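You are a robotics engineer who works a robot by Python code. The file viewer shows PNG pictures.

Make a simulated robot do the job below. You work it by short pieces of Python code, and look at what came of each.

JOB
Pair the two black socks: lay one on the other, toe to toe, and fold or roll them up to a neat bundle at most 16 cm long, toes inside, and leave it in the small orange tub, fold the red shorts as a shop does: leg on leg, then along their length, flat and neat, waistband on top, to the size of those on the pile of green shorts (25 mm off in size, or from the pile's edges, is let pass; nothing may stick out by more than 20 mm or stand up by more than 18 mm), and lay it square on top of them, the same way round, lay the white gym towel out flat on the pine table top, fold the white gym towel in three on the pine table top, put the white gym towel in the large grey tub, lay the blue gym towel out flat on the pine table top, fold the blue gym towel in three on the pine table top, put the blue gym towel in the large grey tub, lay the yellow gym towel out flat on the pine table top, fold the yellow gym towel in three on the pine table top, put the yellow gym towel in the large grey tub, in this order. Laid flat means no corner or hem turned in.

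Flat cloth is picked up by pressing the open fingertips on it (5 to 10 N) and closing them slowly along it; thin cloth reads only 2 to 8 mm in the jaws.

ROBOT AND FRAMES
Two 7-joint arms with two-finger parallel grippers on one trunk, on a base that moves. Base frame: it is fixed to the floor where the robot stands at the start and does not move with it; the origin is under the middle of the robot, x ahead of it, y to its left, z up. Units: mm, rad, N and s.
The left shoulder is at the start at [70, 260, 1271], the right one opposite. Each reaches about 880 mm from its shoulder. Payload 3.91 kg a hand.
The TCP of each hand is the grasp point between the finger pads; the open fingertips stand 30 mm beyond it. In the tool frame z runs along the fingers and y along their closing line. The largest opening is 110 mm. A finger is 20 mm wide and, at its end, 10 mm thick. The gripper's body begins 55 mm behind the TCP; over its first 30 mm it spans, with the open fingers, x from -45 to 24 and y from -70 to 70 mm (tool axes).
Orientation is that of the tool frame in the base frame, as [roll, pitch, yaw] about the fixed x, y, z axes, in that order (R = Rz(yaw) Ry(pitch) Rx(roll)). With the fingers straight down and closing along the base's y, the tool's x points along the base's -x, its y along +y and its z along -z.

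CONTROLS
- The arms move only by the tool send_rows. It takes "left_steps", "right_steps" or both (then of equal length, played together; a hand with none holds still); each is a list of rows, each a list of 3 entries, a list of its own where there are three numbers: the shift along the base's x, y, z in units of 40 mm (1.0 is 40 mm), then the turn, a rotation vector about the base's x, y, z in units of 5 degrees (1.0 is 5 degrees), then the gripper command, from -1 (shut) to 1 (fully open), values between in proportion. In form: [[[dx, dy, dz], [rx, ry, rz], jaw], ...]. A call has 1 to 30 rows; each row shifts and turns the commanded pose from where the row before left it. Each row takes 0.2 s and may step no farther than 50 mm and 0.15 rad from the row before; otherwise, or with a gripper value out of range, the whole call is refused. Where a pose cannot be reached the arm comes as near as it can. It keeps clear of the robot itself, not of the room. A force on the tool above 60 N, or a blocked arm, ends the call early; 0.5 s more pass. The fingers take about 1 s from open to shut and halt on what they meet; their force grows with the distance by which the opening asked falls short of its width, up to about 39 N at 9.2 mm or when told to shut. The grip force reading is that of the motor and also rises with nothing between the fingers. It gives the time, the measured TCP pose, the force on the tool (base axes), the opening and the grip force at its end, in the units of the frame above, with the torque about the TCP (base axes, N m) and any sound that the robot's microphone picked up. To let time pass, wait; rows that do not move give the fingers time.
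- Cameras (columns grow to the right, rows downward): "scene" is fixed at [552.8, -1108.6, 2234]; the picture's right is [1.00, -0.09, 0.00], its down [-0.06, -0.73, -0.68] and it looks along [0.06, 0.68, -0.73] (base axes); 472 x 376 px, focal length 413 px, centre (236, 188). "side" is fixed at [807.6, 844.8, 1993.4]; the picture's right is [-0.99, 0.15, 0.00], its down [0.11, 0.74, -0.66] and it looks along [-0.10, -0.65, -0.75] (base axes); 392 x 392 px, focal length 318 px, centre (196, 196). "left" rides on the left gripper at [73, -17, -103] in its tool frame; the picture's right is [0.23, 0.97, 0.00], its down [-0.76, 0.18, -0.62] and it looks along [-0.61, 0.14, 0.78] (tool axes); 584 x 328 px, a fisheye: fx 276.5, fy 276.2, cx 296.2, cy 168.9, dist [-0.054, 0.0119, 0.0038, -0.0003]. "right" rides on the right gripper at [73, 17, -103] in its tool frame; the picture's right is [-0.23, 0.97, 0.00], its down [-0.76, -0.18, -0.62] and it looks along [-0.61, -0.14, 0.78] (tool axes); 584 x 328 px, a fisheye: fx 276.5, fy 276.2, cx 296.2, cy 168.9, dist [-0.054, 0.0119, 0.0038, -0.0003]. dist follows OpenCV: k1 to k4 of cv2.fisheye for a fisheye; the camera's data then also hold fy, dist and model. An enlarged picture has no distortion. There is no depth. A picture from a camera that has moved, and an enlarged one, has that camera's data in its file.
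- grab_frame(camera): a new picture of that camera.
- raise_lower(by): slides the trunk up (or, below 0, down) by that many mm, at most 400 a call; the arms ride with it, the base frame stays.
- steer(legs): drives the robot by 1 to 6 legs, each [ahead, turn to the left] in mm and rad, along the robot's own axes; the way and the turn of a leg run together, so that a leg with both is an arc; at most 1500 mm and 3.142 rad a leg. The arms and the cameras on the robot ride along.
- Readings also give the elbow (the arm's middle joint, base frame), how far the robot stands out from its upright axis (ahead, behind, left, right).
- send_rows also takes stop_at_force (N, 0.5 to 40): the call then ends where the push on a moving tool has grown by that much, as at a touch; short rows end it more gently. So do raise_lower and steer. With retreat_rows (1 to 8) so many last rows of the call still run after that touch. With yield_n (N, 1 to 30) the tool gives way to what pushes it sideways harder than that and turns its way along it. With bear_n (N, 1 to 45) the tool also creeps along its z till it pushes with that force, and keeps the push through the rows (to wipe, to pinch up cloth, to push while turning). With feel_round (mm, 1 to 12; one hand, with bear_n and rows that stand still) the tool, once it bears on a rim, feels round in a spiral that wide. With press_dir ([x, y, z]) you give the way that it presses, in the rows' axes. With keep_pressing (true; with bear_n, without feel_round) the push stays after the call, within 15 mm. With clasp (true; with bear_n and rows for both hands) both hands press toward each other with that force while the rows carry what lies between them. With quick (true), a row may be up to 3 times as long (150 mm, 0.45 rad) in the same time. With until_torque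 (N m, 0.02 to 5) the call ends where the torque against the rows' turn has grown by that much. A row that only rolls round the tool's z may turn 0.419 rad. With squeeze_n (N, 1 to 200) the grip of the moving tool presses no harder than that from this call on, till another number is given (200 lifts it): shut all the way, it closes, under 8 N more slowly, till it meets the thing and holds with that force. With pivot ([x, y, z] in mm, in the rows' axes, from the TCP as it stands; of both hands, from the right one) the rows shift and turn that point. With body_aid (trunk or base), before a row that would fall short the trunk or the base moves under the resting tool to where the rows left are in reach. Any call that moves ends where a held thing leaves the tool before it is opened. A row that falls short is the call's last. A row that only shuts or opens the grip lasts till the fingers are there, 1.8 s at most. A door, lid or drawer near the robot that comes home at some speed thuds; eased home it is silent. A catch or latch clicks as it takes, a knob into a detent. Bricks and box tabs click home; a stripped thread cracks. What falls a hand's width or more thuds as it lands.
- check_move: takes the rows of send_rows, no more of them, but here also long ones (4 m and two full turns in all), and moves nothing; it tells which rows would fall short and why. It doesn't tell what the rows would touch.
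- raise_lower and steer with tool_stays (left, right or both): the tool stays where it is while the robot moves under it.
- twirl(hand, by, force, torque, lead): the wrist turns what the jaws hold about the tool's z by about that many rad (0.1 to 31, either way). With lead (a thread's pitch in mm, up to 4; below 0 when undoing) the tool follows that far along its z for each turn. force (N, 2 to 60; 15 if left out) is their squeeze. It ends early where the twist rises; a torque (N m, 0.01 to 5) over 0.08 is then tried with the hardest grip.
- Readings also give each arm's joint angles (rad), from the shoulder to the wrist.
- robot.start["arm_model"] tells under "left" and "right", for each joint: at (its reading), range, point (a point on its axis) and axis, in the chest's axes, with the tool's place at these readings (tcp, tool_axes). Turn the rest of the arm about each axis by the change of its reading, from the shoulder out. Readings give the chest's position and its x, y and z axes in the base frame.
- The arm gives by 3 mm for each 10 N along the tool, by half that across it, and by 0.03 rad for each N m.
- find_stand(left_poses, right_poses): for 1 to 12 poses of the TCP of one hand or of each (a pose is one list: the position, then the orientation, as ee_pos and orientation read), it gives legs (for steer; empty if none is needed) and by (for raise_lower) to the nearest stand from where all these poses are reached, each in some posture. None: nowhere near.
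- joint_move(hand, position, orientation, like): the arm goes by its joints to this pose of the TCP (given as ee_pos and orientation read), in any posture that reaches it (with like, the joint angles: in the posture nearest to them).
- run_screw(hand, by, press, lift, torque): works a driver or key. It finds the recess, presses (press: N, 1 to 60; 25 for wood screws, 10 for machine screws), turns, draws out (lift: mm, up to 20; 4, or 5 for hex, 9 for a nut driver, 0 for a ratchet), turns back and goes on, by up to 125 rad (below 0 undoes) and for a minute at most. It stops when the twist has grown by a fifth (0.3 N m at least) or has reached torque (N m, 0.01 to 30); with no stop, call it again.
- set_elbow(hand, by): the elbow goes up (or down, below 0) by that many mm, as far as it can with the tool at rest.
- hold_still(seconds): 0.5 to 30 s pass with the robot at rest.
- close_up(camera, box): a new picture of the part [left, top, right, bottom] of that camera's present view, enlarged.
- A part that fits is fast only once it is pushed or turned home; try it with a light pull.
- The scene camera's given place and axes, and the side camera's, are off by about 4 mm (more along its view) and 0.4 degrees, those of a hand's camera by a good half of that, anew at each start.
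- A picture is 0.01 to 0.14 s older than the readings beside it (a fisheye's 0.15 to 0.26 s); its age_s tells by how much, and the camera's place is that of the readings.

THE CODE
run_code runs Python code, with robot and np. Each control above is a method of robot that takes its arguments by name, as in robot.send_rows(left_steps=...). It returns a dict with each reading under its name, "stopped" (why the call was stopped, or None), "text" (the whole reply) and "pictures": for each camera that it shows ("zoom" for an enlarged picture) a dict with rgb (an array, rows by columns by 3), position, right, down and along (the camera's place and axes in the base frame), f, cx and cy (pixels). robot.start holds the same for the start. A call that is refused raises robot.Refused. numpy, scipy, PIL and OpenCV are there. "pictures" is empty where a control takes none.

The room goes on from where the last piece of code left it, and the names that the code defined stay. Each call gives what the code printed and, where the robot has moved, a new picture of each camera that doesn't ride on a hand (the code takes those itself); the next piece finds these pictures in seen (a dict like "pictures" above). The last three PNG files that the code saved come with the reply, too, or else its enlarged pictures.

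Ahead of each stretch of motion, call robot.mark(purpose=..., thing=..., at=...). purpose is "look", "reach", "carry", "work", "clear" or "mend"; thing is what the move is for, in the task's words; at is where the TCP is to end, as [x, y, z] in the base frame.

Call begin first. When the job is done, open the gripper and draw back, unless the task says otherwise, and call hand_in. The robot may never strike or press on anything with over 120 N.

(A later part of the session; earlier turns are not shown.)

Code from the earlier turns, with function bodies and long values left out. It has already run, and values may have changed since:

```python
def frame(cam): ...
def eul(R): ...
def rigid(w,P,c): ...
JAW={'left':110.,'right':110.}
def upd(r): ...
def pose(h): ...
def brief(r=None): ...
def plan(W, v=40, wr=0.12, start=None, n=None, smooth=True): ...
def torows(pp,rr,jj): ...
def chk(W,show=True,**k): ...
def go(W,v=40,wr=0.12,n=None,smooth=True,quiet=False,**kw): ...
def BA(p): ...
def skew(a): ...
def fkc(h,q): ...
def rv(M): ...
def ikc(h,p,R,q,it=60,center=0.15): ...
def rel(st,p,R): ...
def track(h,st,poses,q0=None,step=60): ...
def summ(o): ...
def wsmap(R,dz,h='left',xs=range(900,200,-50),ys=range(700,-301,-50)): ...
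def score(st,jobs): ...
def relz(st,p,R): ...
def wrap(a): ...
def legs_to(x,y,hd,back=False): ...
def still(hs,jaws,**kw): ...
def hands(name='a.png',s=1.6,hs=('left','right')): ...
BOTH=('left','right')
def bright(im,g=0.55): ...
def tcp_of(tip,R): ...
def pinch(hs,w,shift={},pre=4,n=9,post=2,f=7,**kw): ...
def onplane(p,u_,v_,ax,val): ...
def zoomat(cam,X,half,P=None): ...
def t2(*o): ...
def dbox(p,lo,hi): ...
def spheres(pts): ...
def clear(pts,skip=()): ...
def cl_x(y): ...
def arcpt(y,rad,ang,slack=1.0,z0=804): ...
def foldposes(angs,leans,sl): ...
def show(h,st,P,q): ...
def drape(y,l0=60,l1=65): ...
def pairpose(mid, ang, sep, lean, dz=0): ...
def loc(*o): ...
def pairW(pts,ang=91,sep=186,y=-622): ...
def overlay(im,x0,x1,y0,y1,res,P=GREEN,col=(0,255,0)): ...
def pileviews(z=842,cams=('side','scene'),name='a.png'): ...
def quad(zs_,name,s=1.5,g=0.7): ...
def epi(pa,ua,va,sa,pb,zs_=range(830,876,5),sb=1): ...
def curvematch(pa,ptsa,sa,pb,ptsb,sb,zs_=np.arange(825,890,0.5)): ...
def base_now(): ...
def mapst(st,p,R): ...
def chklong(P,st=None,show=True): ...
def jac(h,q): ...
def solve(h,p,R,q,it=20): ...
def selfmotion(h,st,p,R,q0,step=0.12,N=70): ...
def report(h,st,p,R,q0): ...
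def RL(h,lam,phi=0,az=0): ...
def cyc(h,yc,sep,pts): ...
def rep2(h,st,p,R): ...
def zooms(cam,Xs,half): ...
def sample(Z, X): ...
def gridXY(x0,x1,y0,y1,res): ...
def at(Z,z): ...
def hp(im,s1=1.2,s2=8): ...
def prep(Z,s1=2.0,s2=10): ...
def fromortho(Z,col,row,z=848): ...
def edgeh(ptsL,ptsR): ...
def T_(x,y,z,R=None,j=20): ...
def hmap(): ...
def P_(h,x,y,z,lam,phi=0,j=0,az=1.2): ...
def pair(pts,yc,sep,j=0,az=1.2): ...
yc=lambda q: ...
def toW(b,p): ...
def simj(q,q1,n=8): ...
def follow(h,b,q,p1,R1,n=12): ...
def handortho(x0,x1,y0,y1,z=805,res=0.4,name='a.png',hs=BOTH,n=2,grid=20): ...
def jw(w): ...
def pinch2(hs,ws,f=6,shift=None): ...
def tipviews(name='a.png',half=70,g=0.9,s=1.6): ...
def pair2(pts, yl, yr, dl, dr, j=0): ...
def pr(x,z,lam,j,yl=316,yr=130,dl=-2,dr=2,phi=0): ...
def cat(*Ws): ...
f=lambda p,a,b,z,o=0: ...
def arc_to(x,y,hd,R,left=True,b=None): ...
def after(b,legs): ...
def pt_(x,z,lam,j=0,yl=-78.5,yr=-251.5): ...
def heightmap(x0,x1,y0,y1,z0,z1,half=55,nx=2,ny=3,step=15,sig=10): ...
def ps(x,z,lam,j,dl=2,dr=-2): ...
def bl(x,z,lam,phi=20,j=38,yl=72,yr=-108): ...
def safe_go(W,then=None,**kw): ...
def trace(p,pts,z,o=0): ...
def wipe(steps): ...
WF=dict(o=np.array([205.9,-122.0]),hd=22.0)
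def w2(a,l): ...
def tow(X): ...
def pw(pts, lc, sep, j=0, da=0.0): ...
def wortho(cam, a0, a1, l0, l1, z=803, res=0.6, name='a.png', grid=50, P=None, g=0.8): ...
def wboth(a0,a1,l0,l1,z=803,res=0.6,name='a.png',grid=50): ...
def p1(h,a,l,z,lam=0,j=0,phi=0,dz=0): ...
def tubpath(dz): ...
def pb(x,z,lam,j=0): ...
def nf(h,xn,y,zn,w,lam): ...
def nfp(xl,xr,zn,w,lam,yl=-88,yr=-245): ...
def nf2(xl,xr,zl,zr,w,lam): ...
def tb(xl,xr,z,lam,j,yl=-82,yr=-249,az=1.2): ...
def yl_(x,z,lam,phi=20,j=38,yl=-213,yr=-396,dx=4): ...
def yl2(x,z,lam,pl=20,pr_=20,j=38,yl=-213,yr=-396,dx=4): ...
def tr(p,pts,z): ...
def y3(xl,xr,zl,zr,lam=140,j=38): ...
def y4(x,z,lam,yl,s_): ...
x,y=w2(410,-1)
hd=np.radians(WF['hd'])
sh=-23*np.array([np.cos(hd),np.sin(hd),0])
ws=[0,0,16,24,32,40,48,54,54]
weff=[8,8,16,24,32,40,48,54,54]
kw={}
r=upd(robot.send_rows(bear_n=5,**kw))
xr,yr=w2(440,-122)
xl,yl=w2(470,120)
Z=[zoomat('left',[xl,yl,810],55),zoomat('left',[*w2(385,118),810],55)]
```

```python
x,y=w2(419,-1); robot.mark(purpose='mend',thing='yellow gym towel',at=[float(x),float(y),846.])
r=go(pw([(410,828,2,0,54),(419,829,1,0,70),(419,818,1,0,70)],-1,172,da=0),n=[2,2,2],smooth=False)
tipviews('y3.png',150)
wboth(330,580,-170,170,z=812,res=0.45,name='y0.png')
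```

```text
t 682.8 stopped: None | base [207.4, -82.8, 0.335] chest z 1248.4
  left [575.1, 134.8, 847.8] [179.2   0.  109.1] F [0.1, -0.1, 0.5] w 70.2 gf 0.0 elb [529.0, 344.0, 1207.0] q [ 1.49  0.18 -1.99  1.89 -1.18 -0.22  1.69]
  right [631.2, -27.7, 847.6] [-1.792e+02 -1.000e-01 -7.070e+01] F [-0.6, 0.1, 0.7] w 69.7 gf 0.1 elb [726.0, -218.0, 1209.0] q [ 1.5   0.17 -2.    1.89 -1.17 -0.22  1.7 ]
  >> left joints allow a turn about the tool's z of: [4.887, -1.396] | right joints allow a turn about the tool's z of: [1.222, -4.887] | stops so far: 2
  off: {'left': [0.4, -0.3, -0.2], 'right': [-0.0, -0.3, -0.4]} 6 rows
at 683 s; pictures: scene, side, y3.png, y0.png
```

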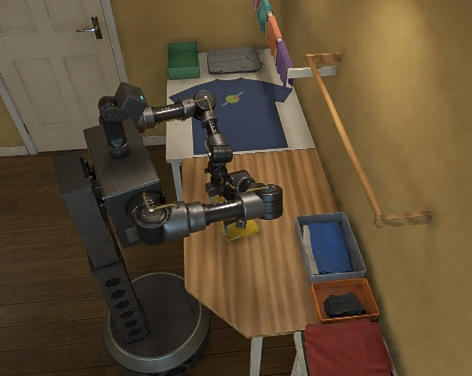

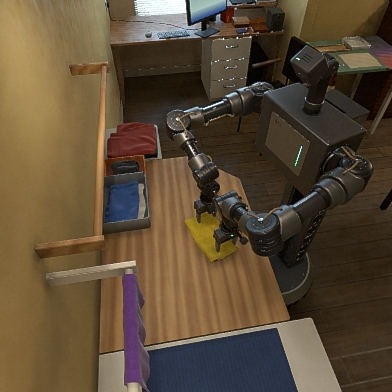

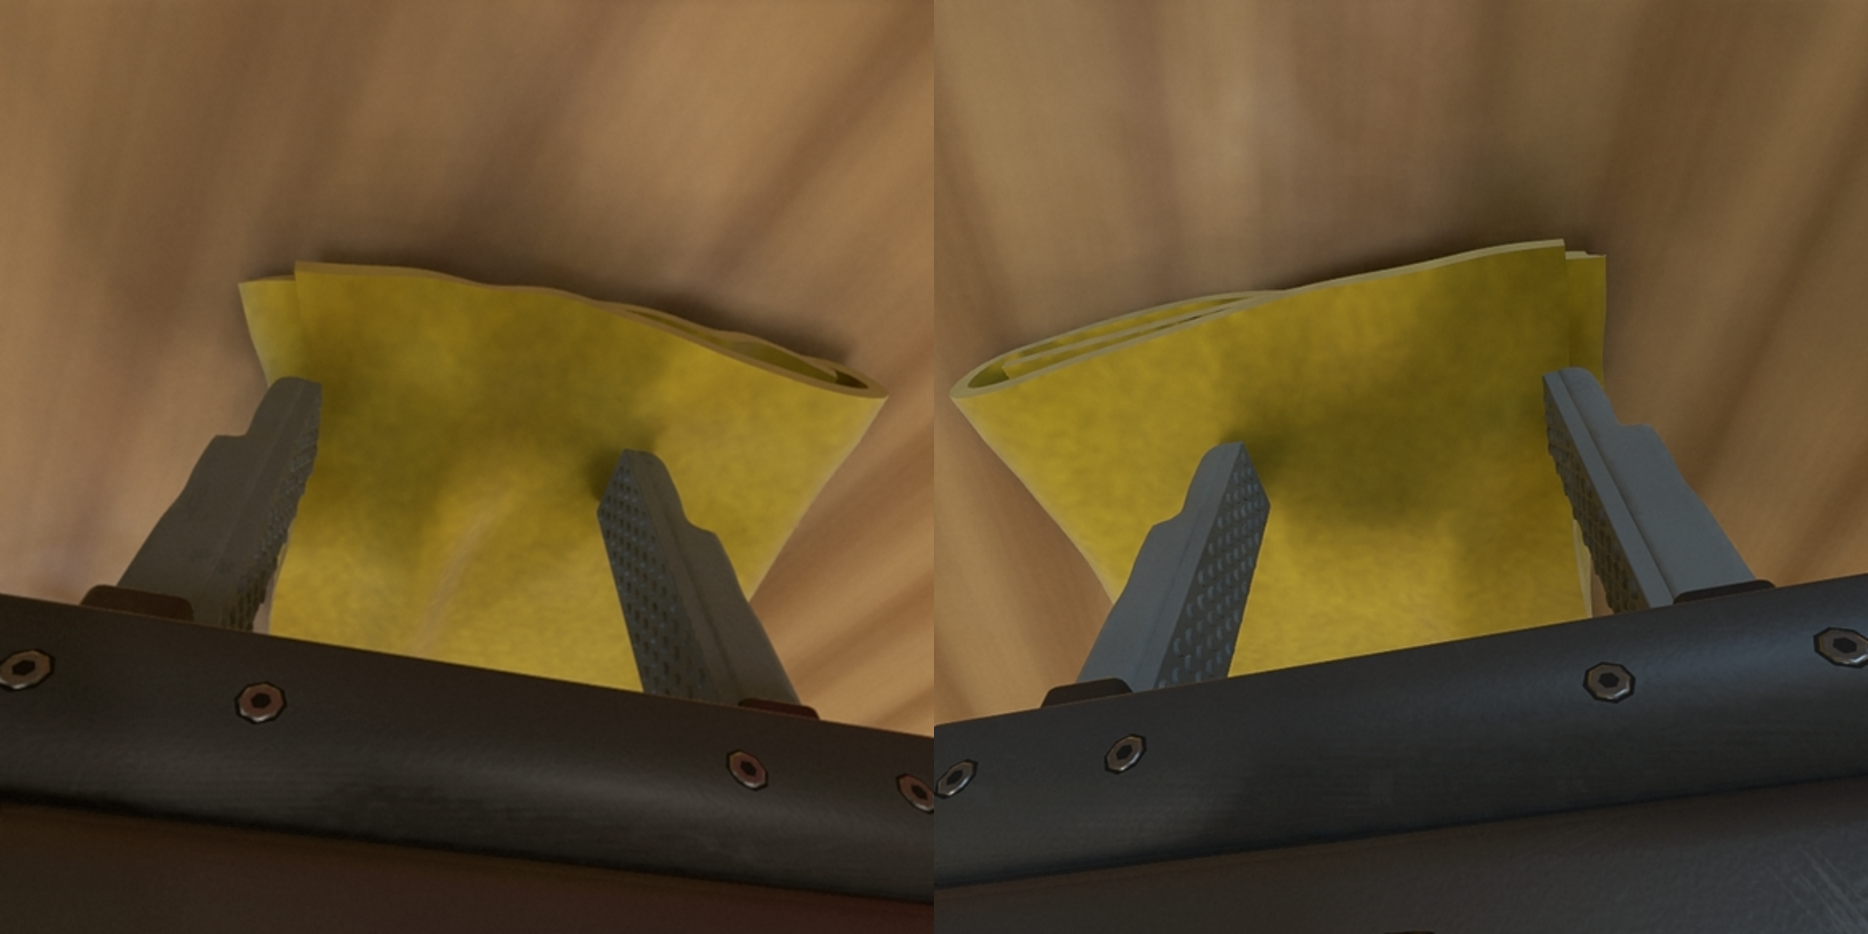

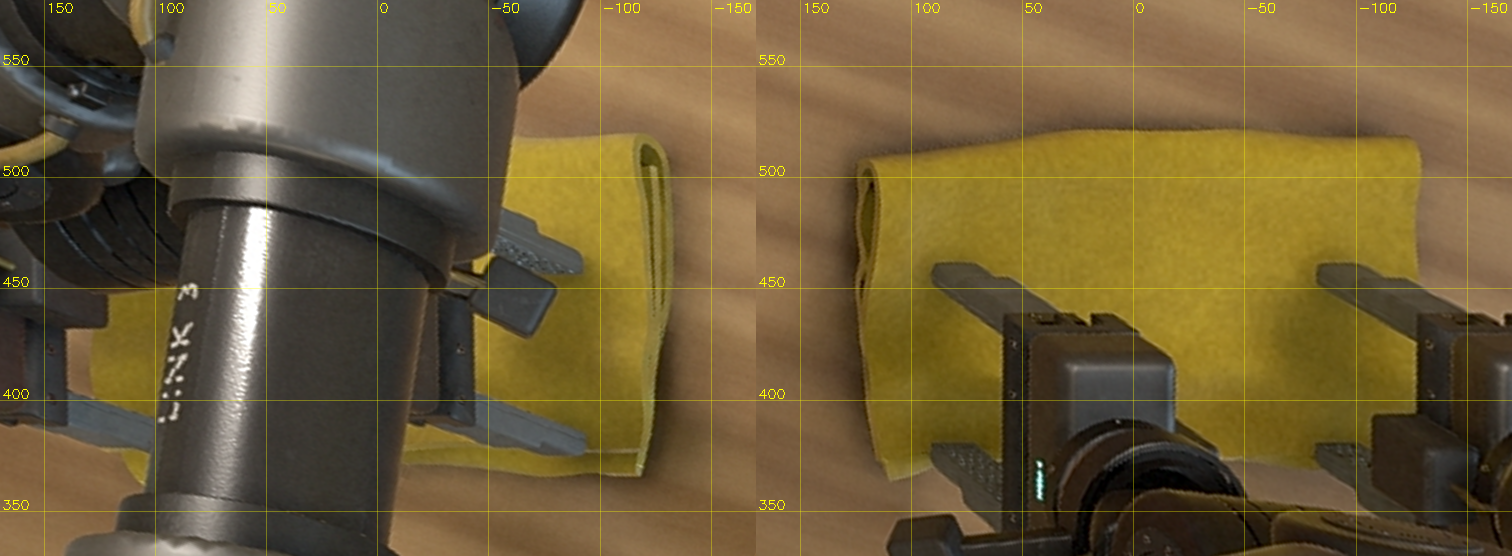

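```python
Z=[zoomat('scene',[*w2(385,-110),812],14),zoomat('scene',[*w2(385,112),815],14),zoomat('side',[*w2(400,115),812],13)]
o=quad(Z,'y4.png',1.6,0.6); print(o)
Z2=[zoomat('left',[*w2(385,118),815],45),zoomat('right',[*w2(385,-120),815],45)]
o2=quad(Z2,'y5.png',1.6,0.6); print(o2)
```

```text
[0, 755, 1510]
[0, 934]
at 683 s; pictures: y5.png
```

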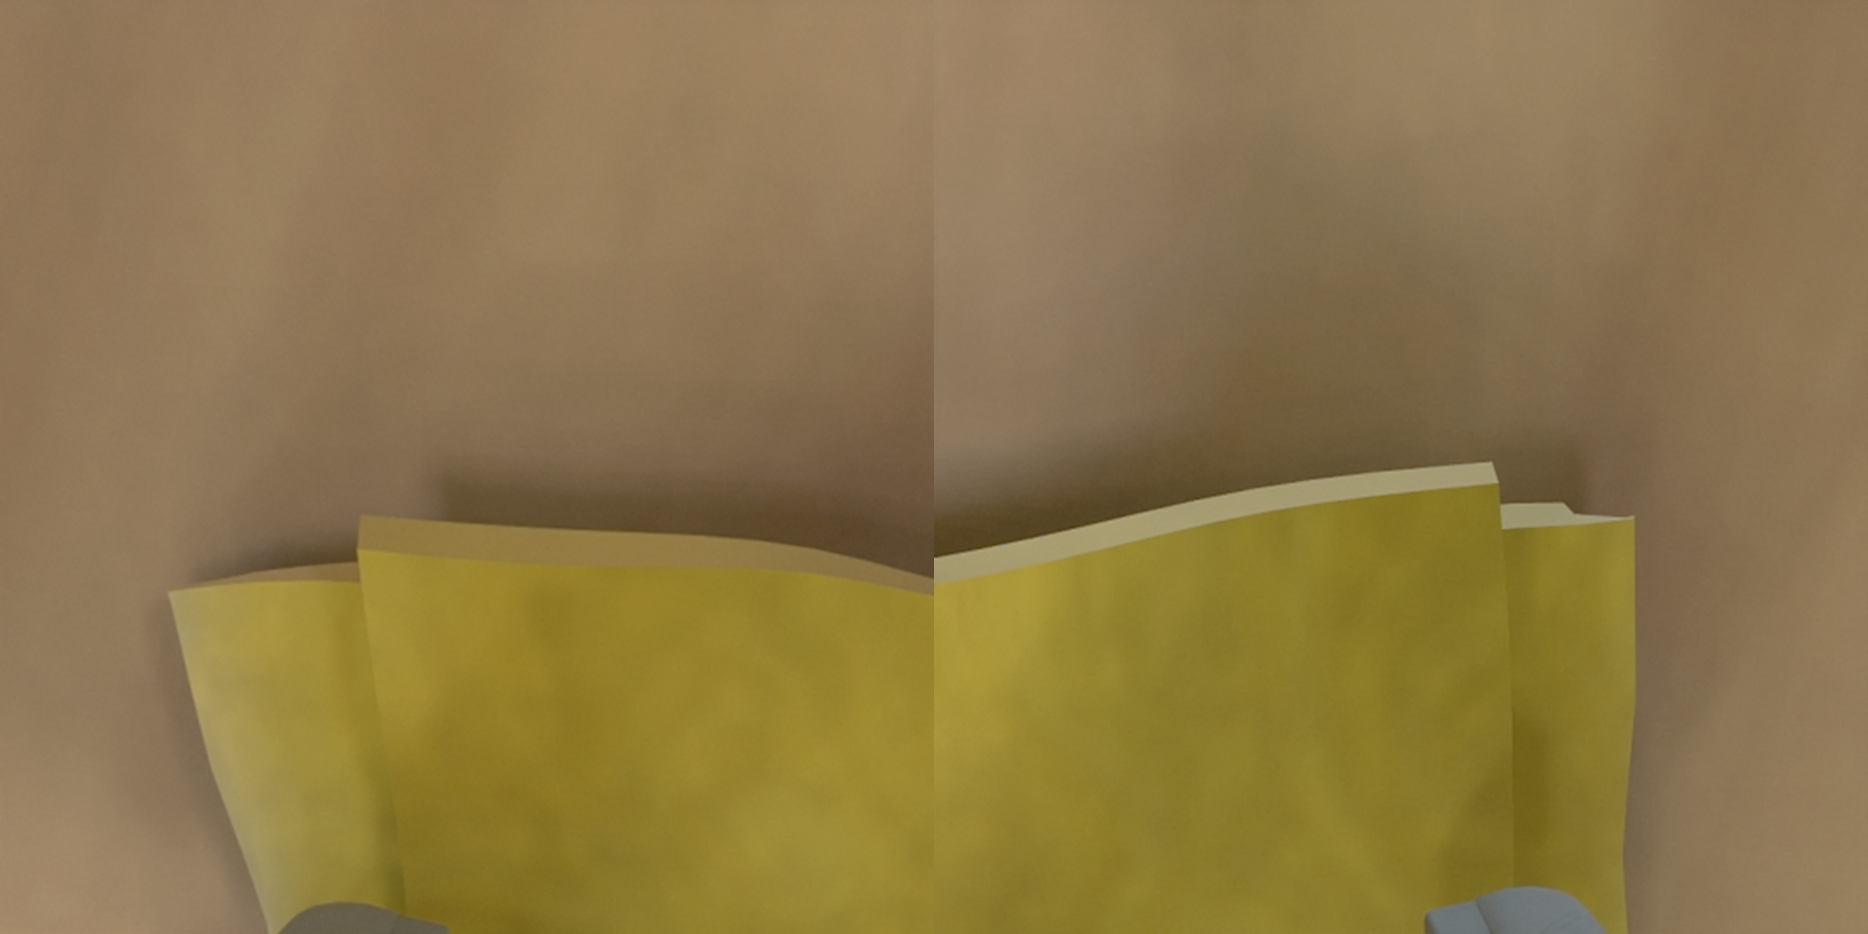

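```python
o=quad(Z,'y4.png',1.35,0.6); print(o)
print('L corner',t2((Z2[0],170,592,1.6),(Z[2],0,0,1.35)) if False else '')
```

```text
[0, 637, 1274]
L corner
at 683 s; pictures: y4.png
```

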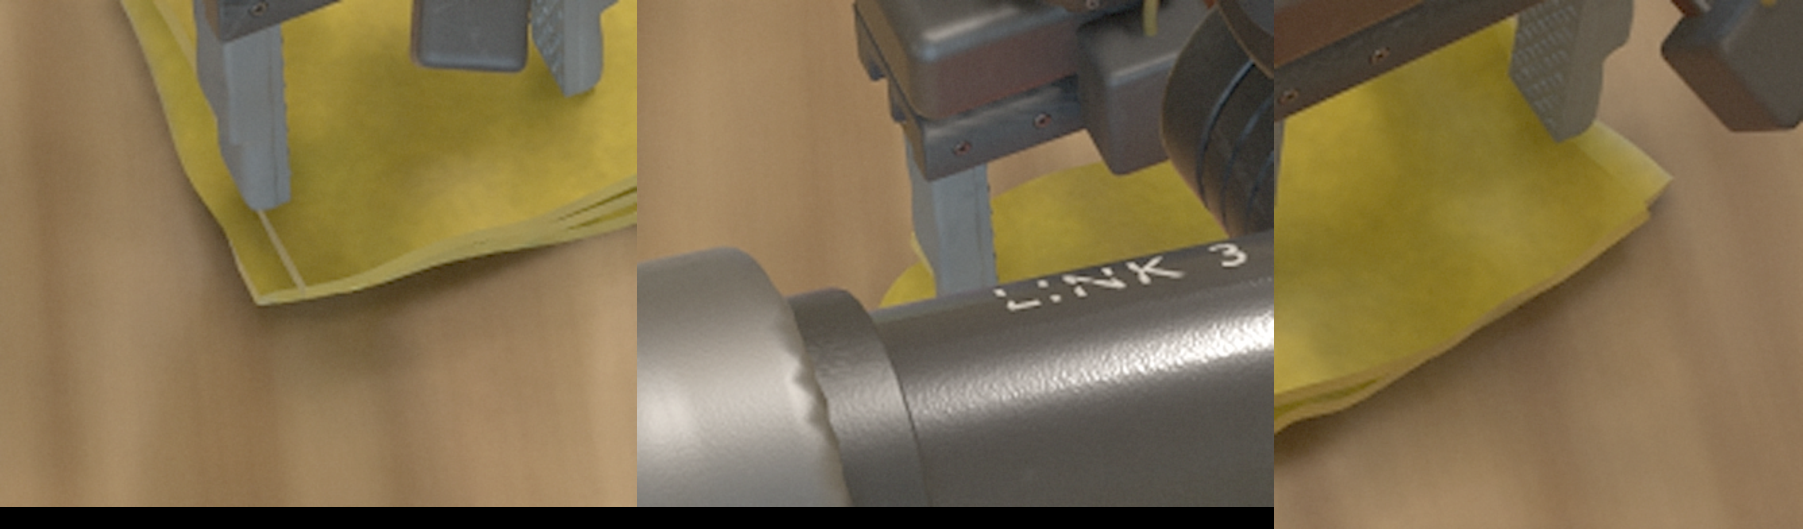

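```python
for nm,a,b in (('L crease1',(Z2[0],170,592,1.6),(Z[2],1671-1274,179,1.35)),('L hem',(Z2[0],360,517,1.6),(Z[2],1650-1274,217,1.35)),('R crease1',(Z2[1],1634-934,517,1.6),(Z[0],257,303,1.35)),('R hem',(Z2[1],1498-934,484,1.6),(Z[0],303,288,1.35))):
    X,e=t2(a,b); print(nm,X,np.round(tow(X),0),e)
```

```text
L crease1 [514. 138. 808.] [362. 108.] [0.6 0.6]
L hem [524. 153. 818.] [377. 119.] [0.7 0.7]
R crease1 [592. -71. 809.] [ 367. -115.] [0.1 0.1]
R hem [603. -73. 817.] [ 377. -121.] [0.2 0.2]
at 683 s; pictures: none, as the robot has not moved
```

```python
r=pinch2(BOTH,[70,70,70,70,61,52,43,35,27,20,0,0],f=10)
tipviews('y2.png',130)
```

```text
t 687.5 stopped: None | base [207.4, -82.8, 0.335] chest z 1248.4
  left [574.0, 133.8, 841.3] [179.    0.3 109. ] F [0.1, -0.4, 11.4] w 13.5 gf 37.0 elb [528.0, 344.0, 1200.0] q [ 1.48  0.18 -1.99  1.88 -1.18 -0.24  1.67]
  right [631.1, -26.8, 839.1] [-179.     0.2  -70.4] F [0.0, 1.9, 9.7] w 10.4 gf 37.1 elb [725.0, -218.0, 1201.0] q [ 1.48  0.17 -2.    1.87 -1.16 -0.23  1.67]
  >> left joints allow a turn about the tool's z of: [4.712, -1.396] | right joints allow a turn about the tool's z of: [1.396, -4.712] | stops so far: 2
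at 689 s; pictures: scene, side, y2.png
```

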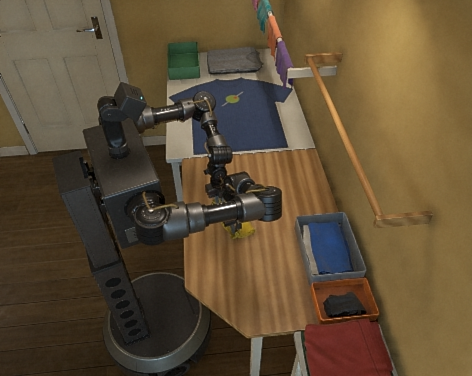

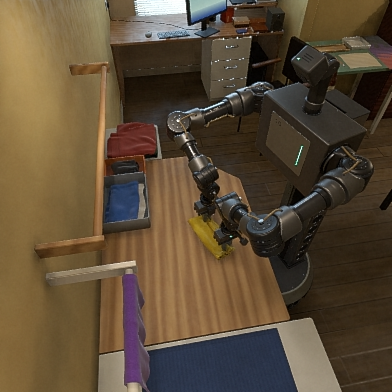

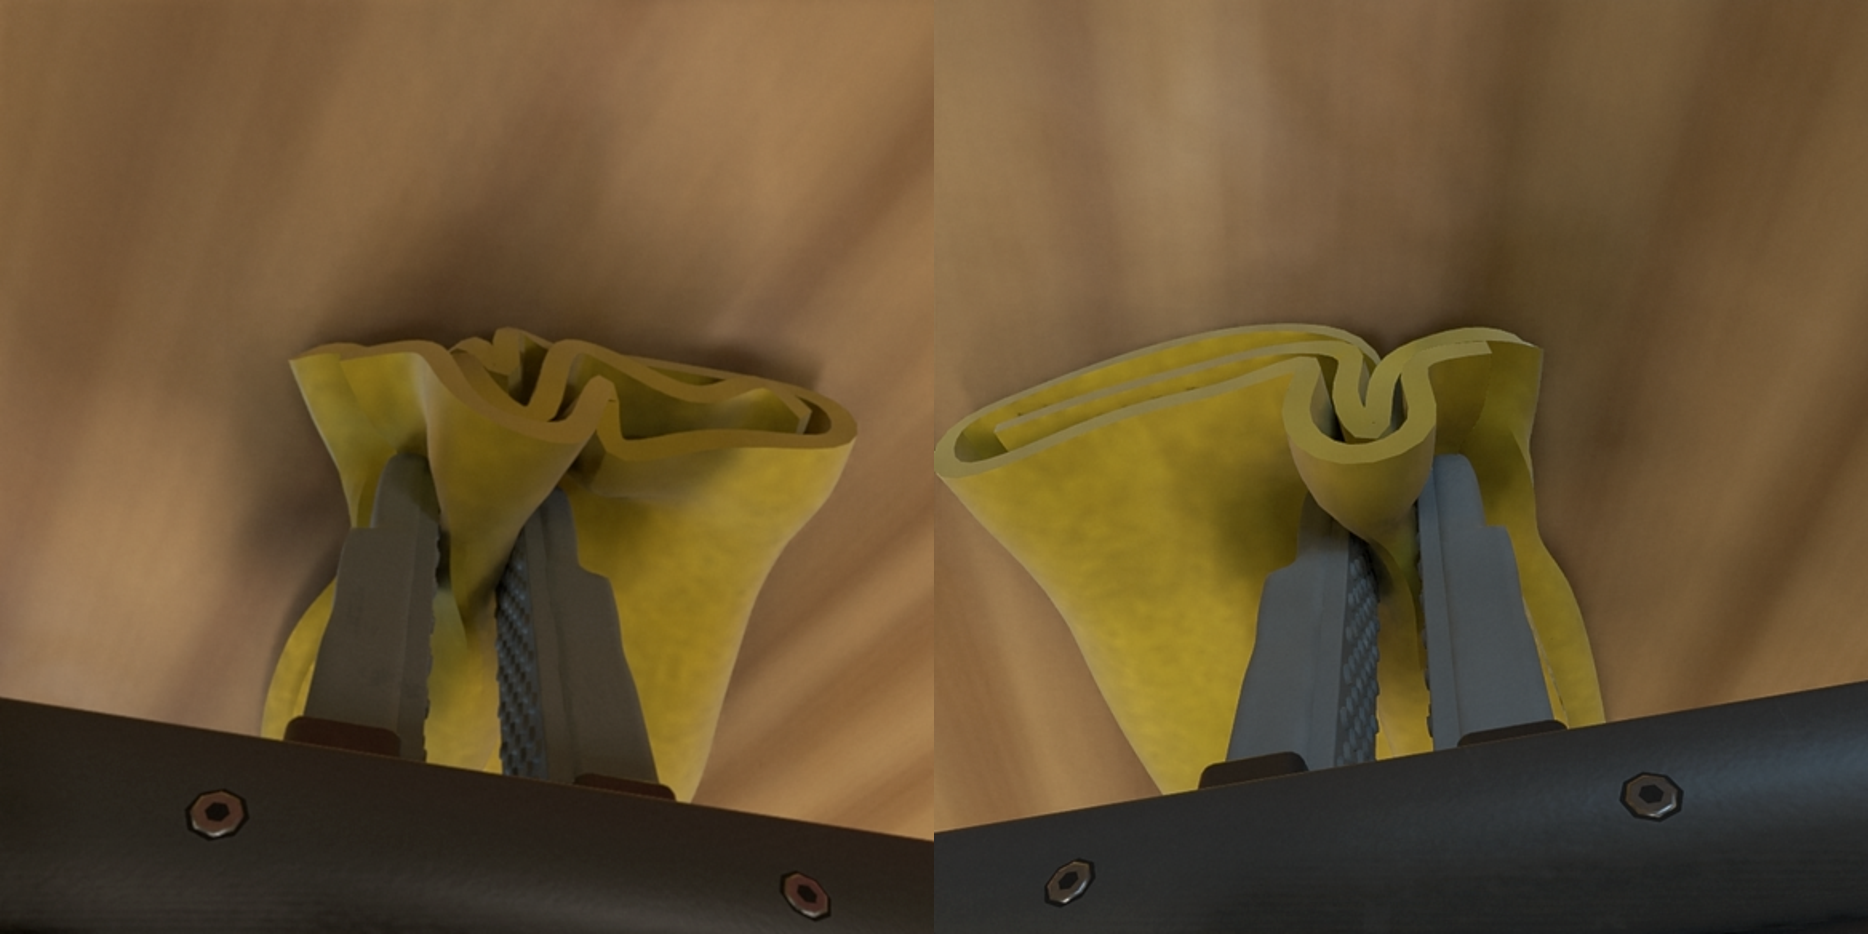

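```python
robot.mark(purpose='carry',thing='yellow gym towel',at=[985.,-166.,907.])
r=go(pw([(422,830,2),(433,862,5)],-1,171,da=0),n=[2,2],squeeze_n=38)
tipviews('y3.png',120)
xl,yl=w2(445,110); xr,yr=w2(445,-110)
Z=[zoomat('side',[xl,yl,832],22),zoomat('scene',[xr,yr,832],25)]
quad(Z,'y4.png',2.0,0.8)
```

```text
t 689.8 stopped: None | base [207.4, -82.8, 0.335] chest z 1248.3
  left [586.9, 139.3, 887.6] [ 1.756e+02 -1.000e-01  1.094e+02] F [1.1, -2.7, -0.2] w 12.2 gf 32.7 elb [530.0, 347.0, 1236.0] q [ 1.57  0.19 -1.94  1.96 -1.24 -0.22  1.75]
  right [642.8, -22.9, 888.6] [-175.5   -0.3  -70.8] F [-1.4, 2.6, 0.4] w 10.1 gf 36.4 elb [728.0, -218.0, 1239.0] q [ 1.58  0.17 -1.95  1.96 -1.24 -0.21  1.76]
  >> left joints allow a turn about the tool's z of: [4.887, -1.222] | right joints allow a turn about the tool's z of: [1.222, -4.887] | stops so far: 2
  off: {'left': [0.8, 0.8, -4.3], 'right': [0.5, 0.1, -3.3]} 4 rows
at 690 s; pictures: scene, side, y3.png, y4.png
```

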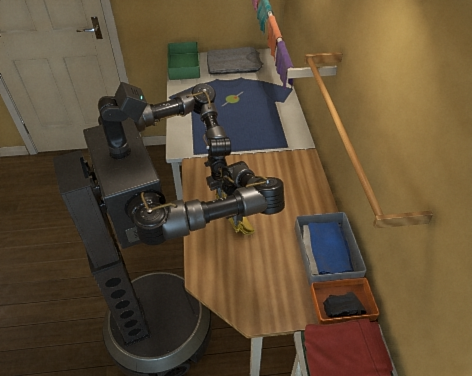

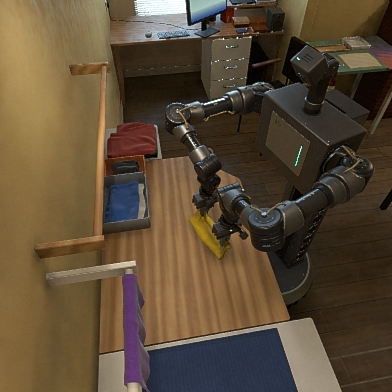

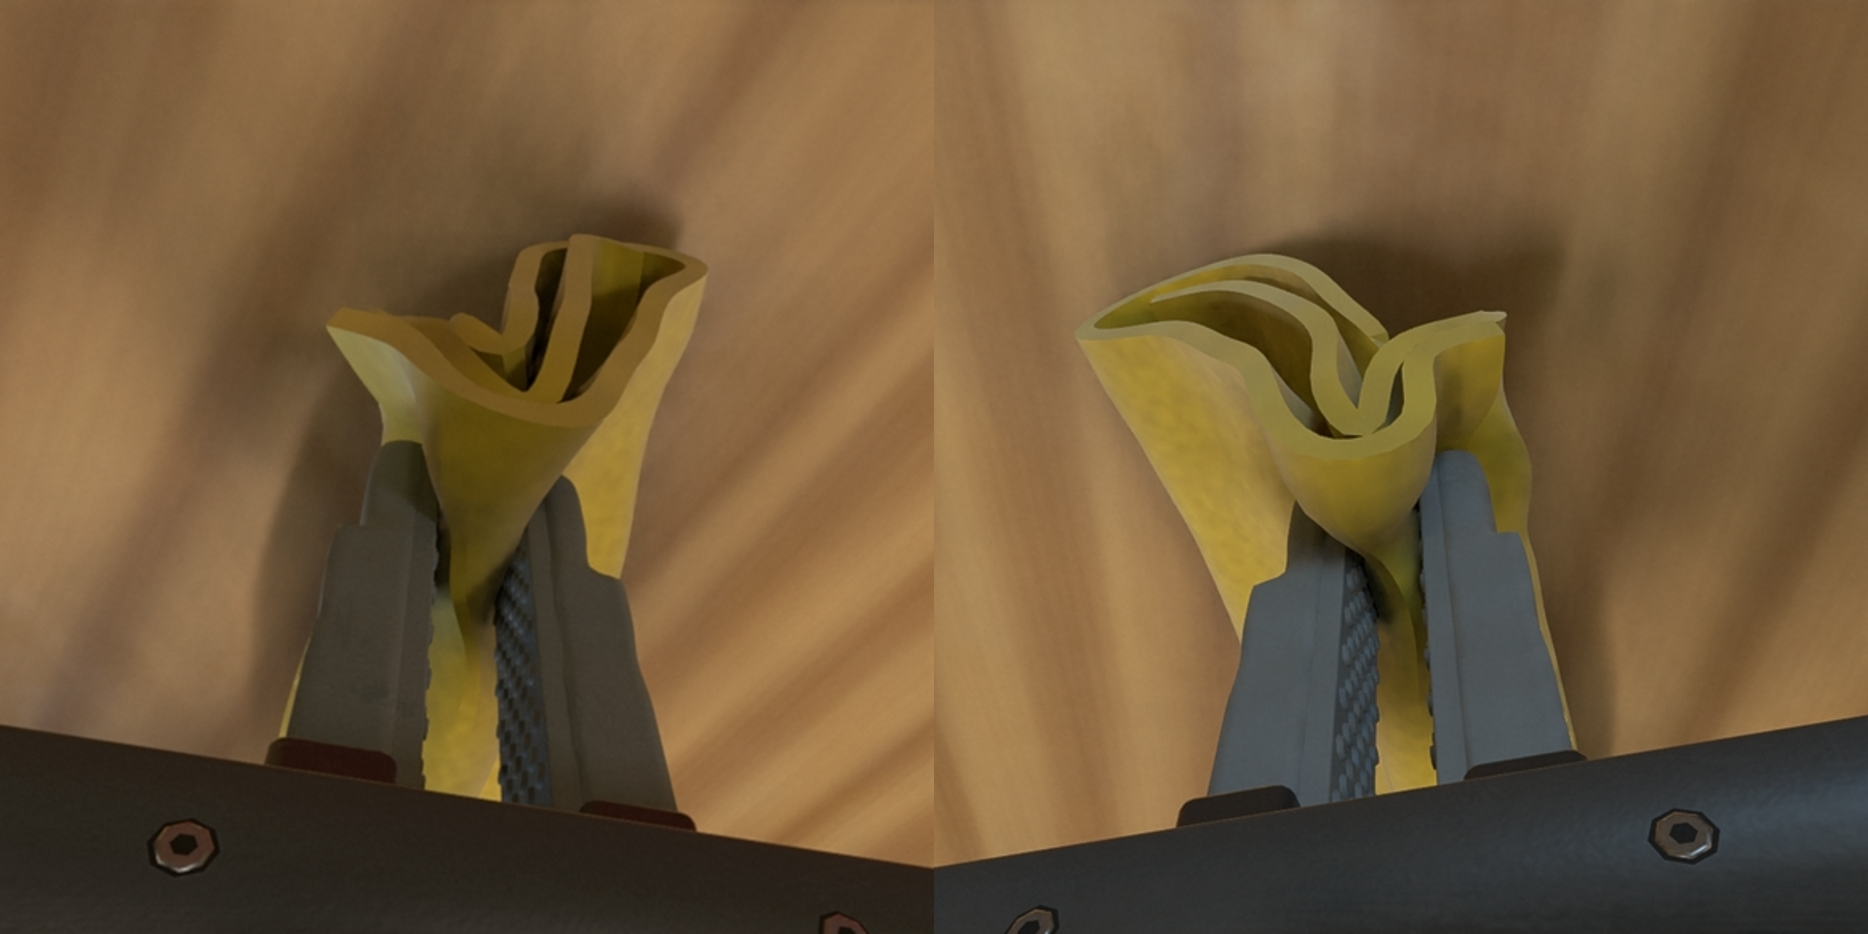

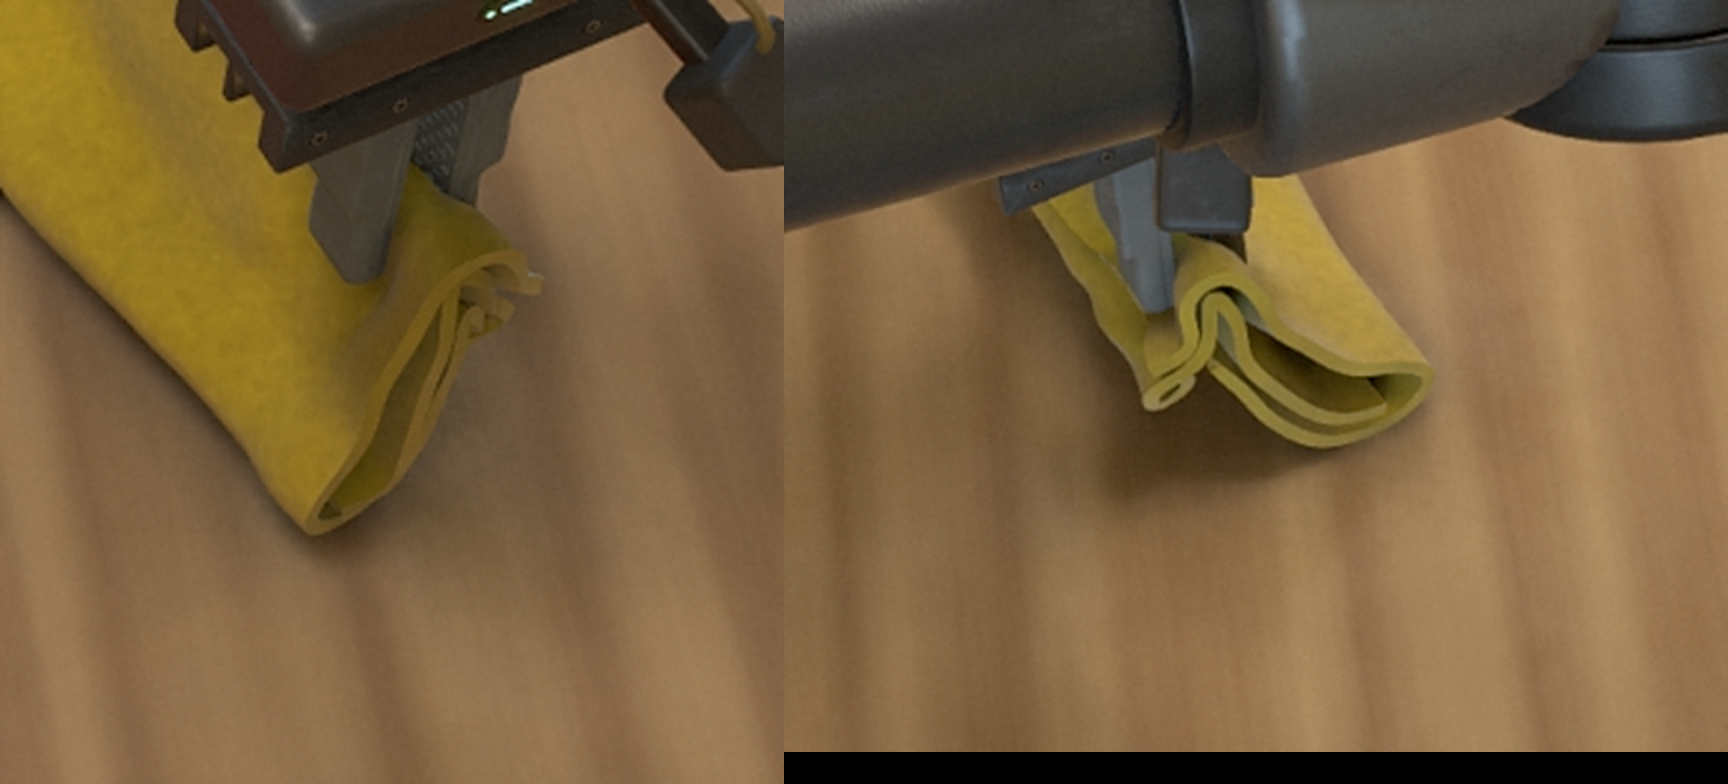

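```python
W=cat(pw([(462,905,5)],-8,171,da=-2),pw([(505,960,5)],-38,171,da=-8),pw([(540,985,5)],-66,170,da=-14))
print(chklong(W,show=False)); print(after(base_now(),[[133,-0.40]]))
r=go(W,n=[3,3,3])
if not r['stopped']:
    r=upd(robot.steer(legs=[[133,-0.40]])); brief(r)
for h in BOTH:
    p,R=pose(h)[:2]; print(h,(p+30*R[:,2]).round(1),R[:,2].round(3),R[:,1].round(3))
pl,Rl=pose('left')[:2]; pr,Rr=pose('right')[:2]
Zh=tipviews('y3.png',120)
Zf=[zoomat('side',pl+55*Rl[:,2],22),zoomat('scene',pr+55*Rr[:,2],25)]
print(quad(Zf,'y4.png',2.0,0.8))
```

```text
every row is in reach
[ 3.38313033e+02 -6.50185869e+01 -6.50000000e-02]
t 692.1 stopped: None | base [207.4, -82.8, 0.335] chest z 1248.8
  left [702.4, 108.7, 1015.2] [174.8  -0.3 113.9] F [0.9, -2.0, -0.4] w 12.2 gf 32.4 elb [541.0, 278.0, 1351.0] q [ 1.87  0.   -1.95  1.57 -1.21  0.21  1.65]
  right [771.7, -48.0, 1013.6] [-1.749e+02  1.000e-01 -6.650e+01] F [-1.5, 2.2, 0.4] w 9.9 gf 35.2 elb [726.0, -283.0, 1346.0] q [ 1.87  0.34 -1.97  1.74 -1.21  0.14  1.32]
  >> left joints allow a turn about the tool's z of: [4.887, -1.396] | right joints allow a turn about the tool's z of: [1.745, -4.538] | stops so far: 2
  off: {'left': [0.3, -0.6, 0.3], 'right': [0.5, -1.4, -1.3]} 9 rows
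t 694.8 stopped: None | base [337.0, -64.6, -0.069] chest z 1248.8
  left [869.8, -81.5, 1015.6] [ 1.747e+02 -1.000e-01  9.110e+01] F [0.2, -1.9, 0.1] w 12.0 gf 31.6 elb [789.0, 137.0, 1350.0] q [ 1.87  0.   -1.95  1.57 -1.21  0.21  1.65]
  right [871.4, -252.6, 1014.6] [-174.6    0.   -89.1] F [-0.6, 2.2, 0.4] w 9.9 gf 35.1 elb [738.0, -452.0, 1347.0] q [ 1.87  0.34 -1.96  1.75 -1.21  0.14  1.32]
  >> stops so far: 2
left [872.6 -81.4 985.7] [ 0.092  0.004 -0.996] [0.996 0.019 0.092]
right [ 874.2 -252.6  984.7] [ 0.094  0.001 -0.996] [-0.995 -0.016 -0.094]
[0, 784]
at 695 s; pictures: scene, side, y3.png, y4.png
```

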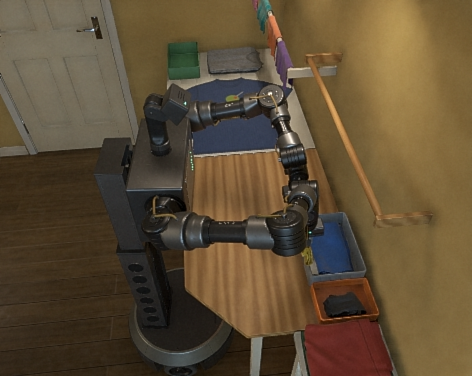

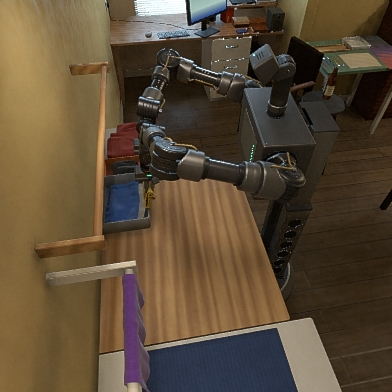

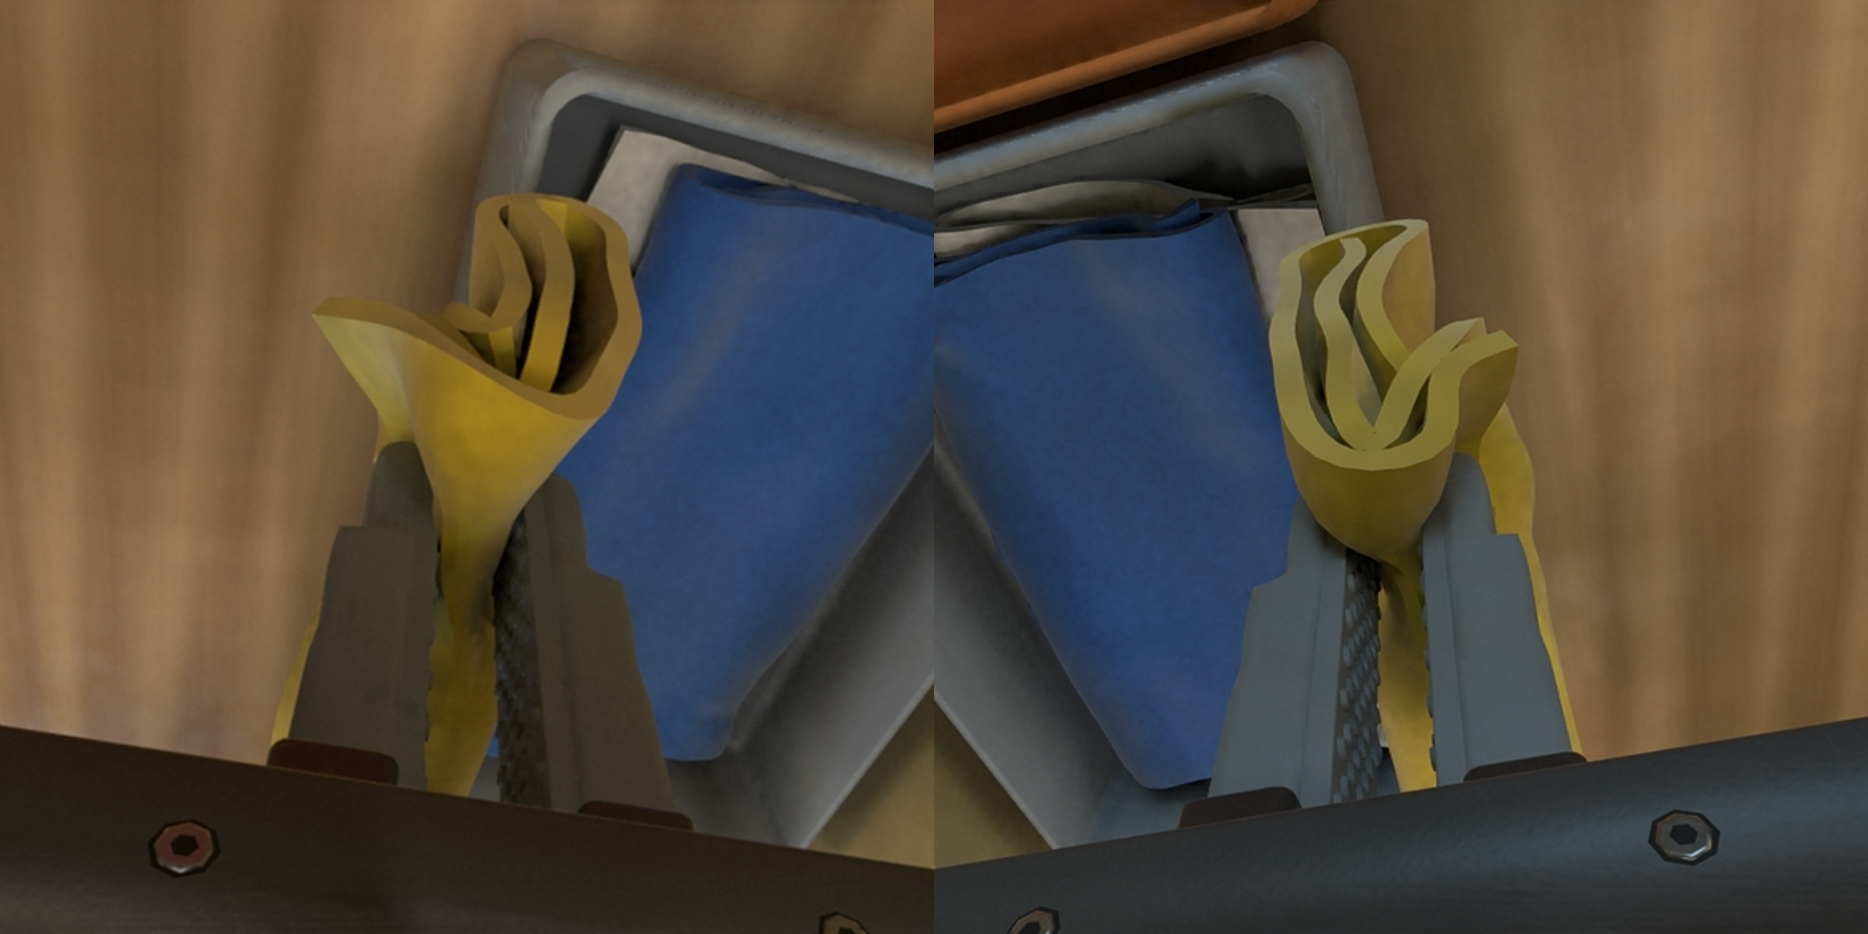

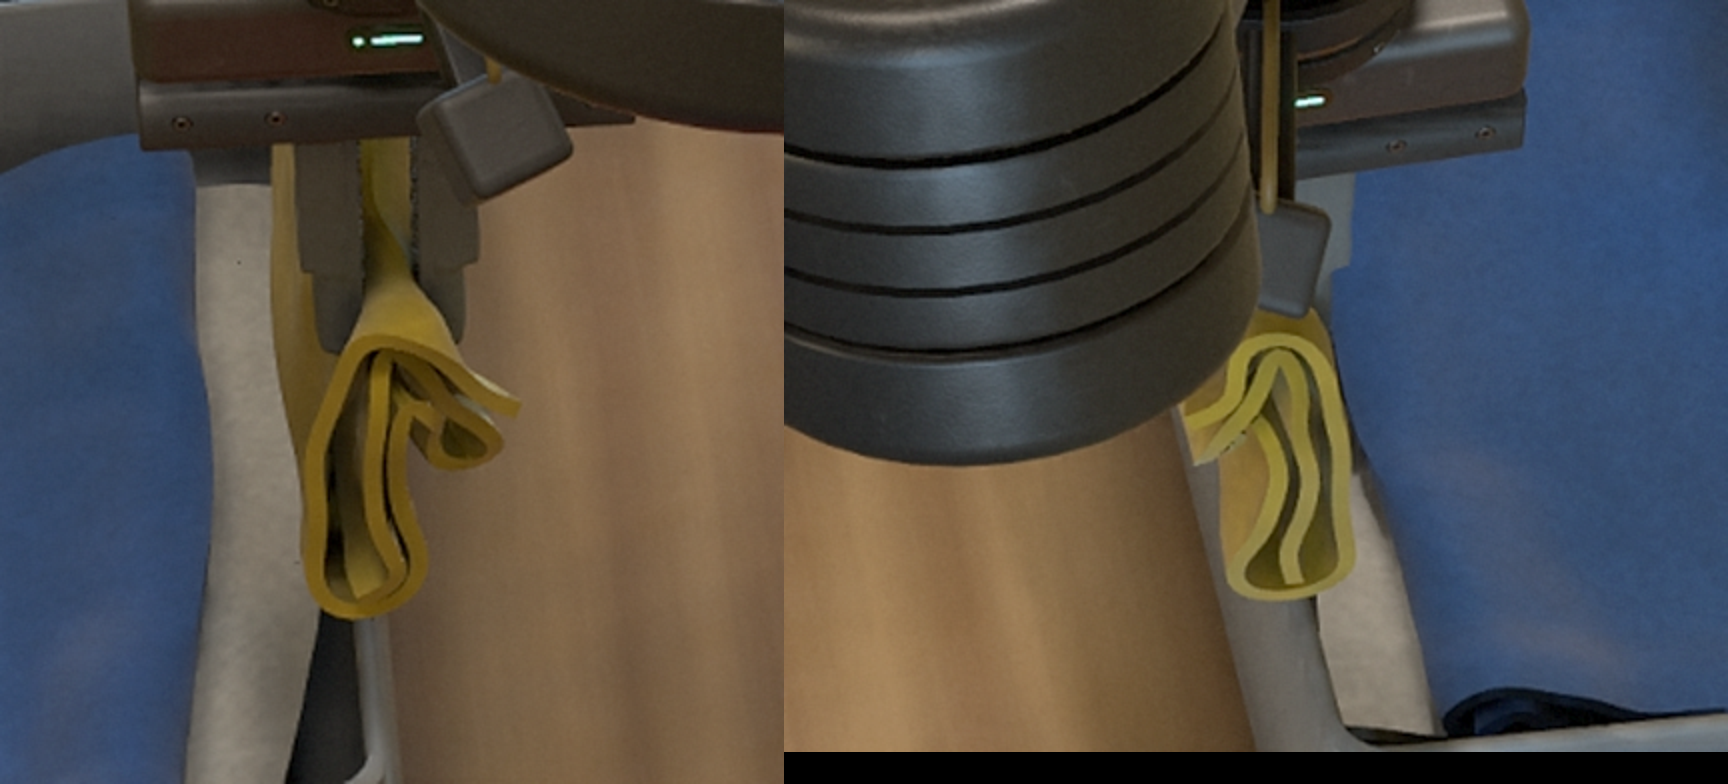

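```python
for nm,a,b in (('L mid hem',(Zh[0],520,207,1.6),(Zf[0],360,595,2.0)),('L loop bottom',(Zh[0],533,196,1.6),(Zf[0],362,617,2.0)),('L top hem',(Zh[0],320,307,1.6),(Zf[0],518,408,2.0)),('L apex',(Zh[0],570,417,1.6),(Zf[0],375,336,2.0)),
 ('R mid hem',(Zh[1],1353-934,240,1.6),(Zf[1],1293-784,582,2.0)),('R loop bottom',(Zh[1],1360-934,228,1.6),(Zf[1],1290-784,600,2.0)),('R top hem',(Zh[1],1510-934,340,1.6),(Zf[1],1190-784,422,2.0)),('R apex',(Zh[1],1370-934,468,1.6),(Zf[1],1280-784,337,2.0))):
    print(nm,*t2(a,b))
for lam in (0,-5,-10,-15):
    print(lam,chklong(cat(tb(930,930,935,lam,0),tb(960,960,900,lam,0),tb(985,985,876,lam,0)),show=False))
Zt=[zoomat('side',[1000,-166,850],32),zoomat('scene',[1000,-166,850],36)]
quad(Zt,'y5.png',2.0,0.8)
```

```text
L mid hem [884. -47. 925.] [4.4 4.4]
L loop bottom [886. -45. 919.] [2.9 2.9]
L top hem [844. -57. 977.] [0.9 0.9]
L apex [ 875.  -50. 1016.] [0.4 0.4]
R mid hem [ 885. -281.  911.] [0.8 0.8]
R loop bottom [ 885. -282.  904.] [1.3 1.3]
R top hem [ 852. -278.  982.] [1.3 1.3]
R apex [ 875. -267.  997.] [0.4 0.4]
0 every row is in reach
-5 left hand would fall short: row 3 (row 3: joint 3 at its end (1 is at the shoulder); short by 6.0 mm and 0.0 rad; another posture of the arm reaches the last pose; with body_aid the robot looks for a place from which the rows are in reach)
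-10 left hand would fall short: row 3 (row 3: joint 3 at its end (1 is at the shoulder); short by 34.0 mm and 0.0 rad; another posture of the arm reaches the last pose; with body_aid the robot looks for a place from which the rows are in reach)
right hand would fall short: row 3 (row 3: joint 3 at its end (1 is at the shoulder); short by 16.0 mm and 0.0 rad; another posture of the arm reaches the last pose; with body_aid the robot looks for a place from which the rows are in reach)
-15 left hand would fall short: row 2, 3 (row 2: joint 3 at its end (1 is at the shoulder); short by 31.0 mm and 0.0 rad; another posture of the arm reaches the last pose; with body_aid the robot looks for a place from which the rows are in reach)
right hand would fall short: row 2, 3 (row 2: joint 3 at its end (1 is at the shoulder); short by 16.0 mm and 0.0 rad; another posture of the arm reaches the last pose; with body_aid the robot looks for a place from which the rows are in reach)
at 695 s; pictures: scene, side, y5.png
```

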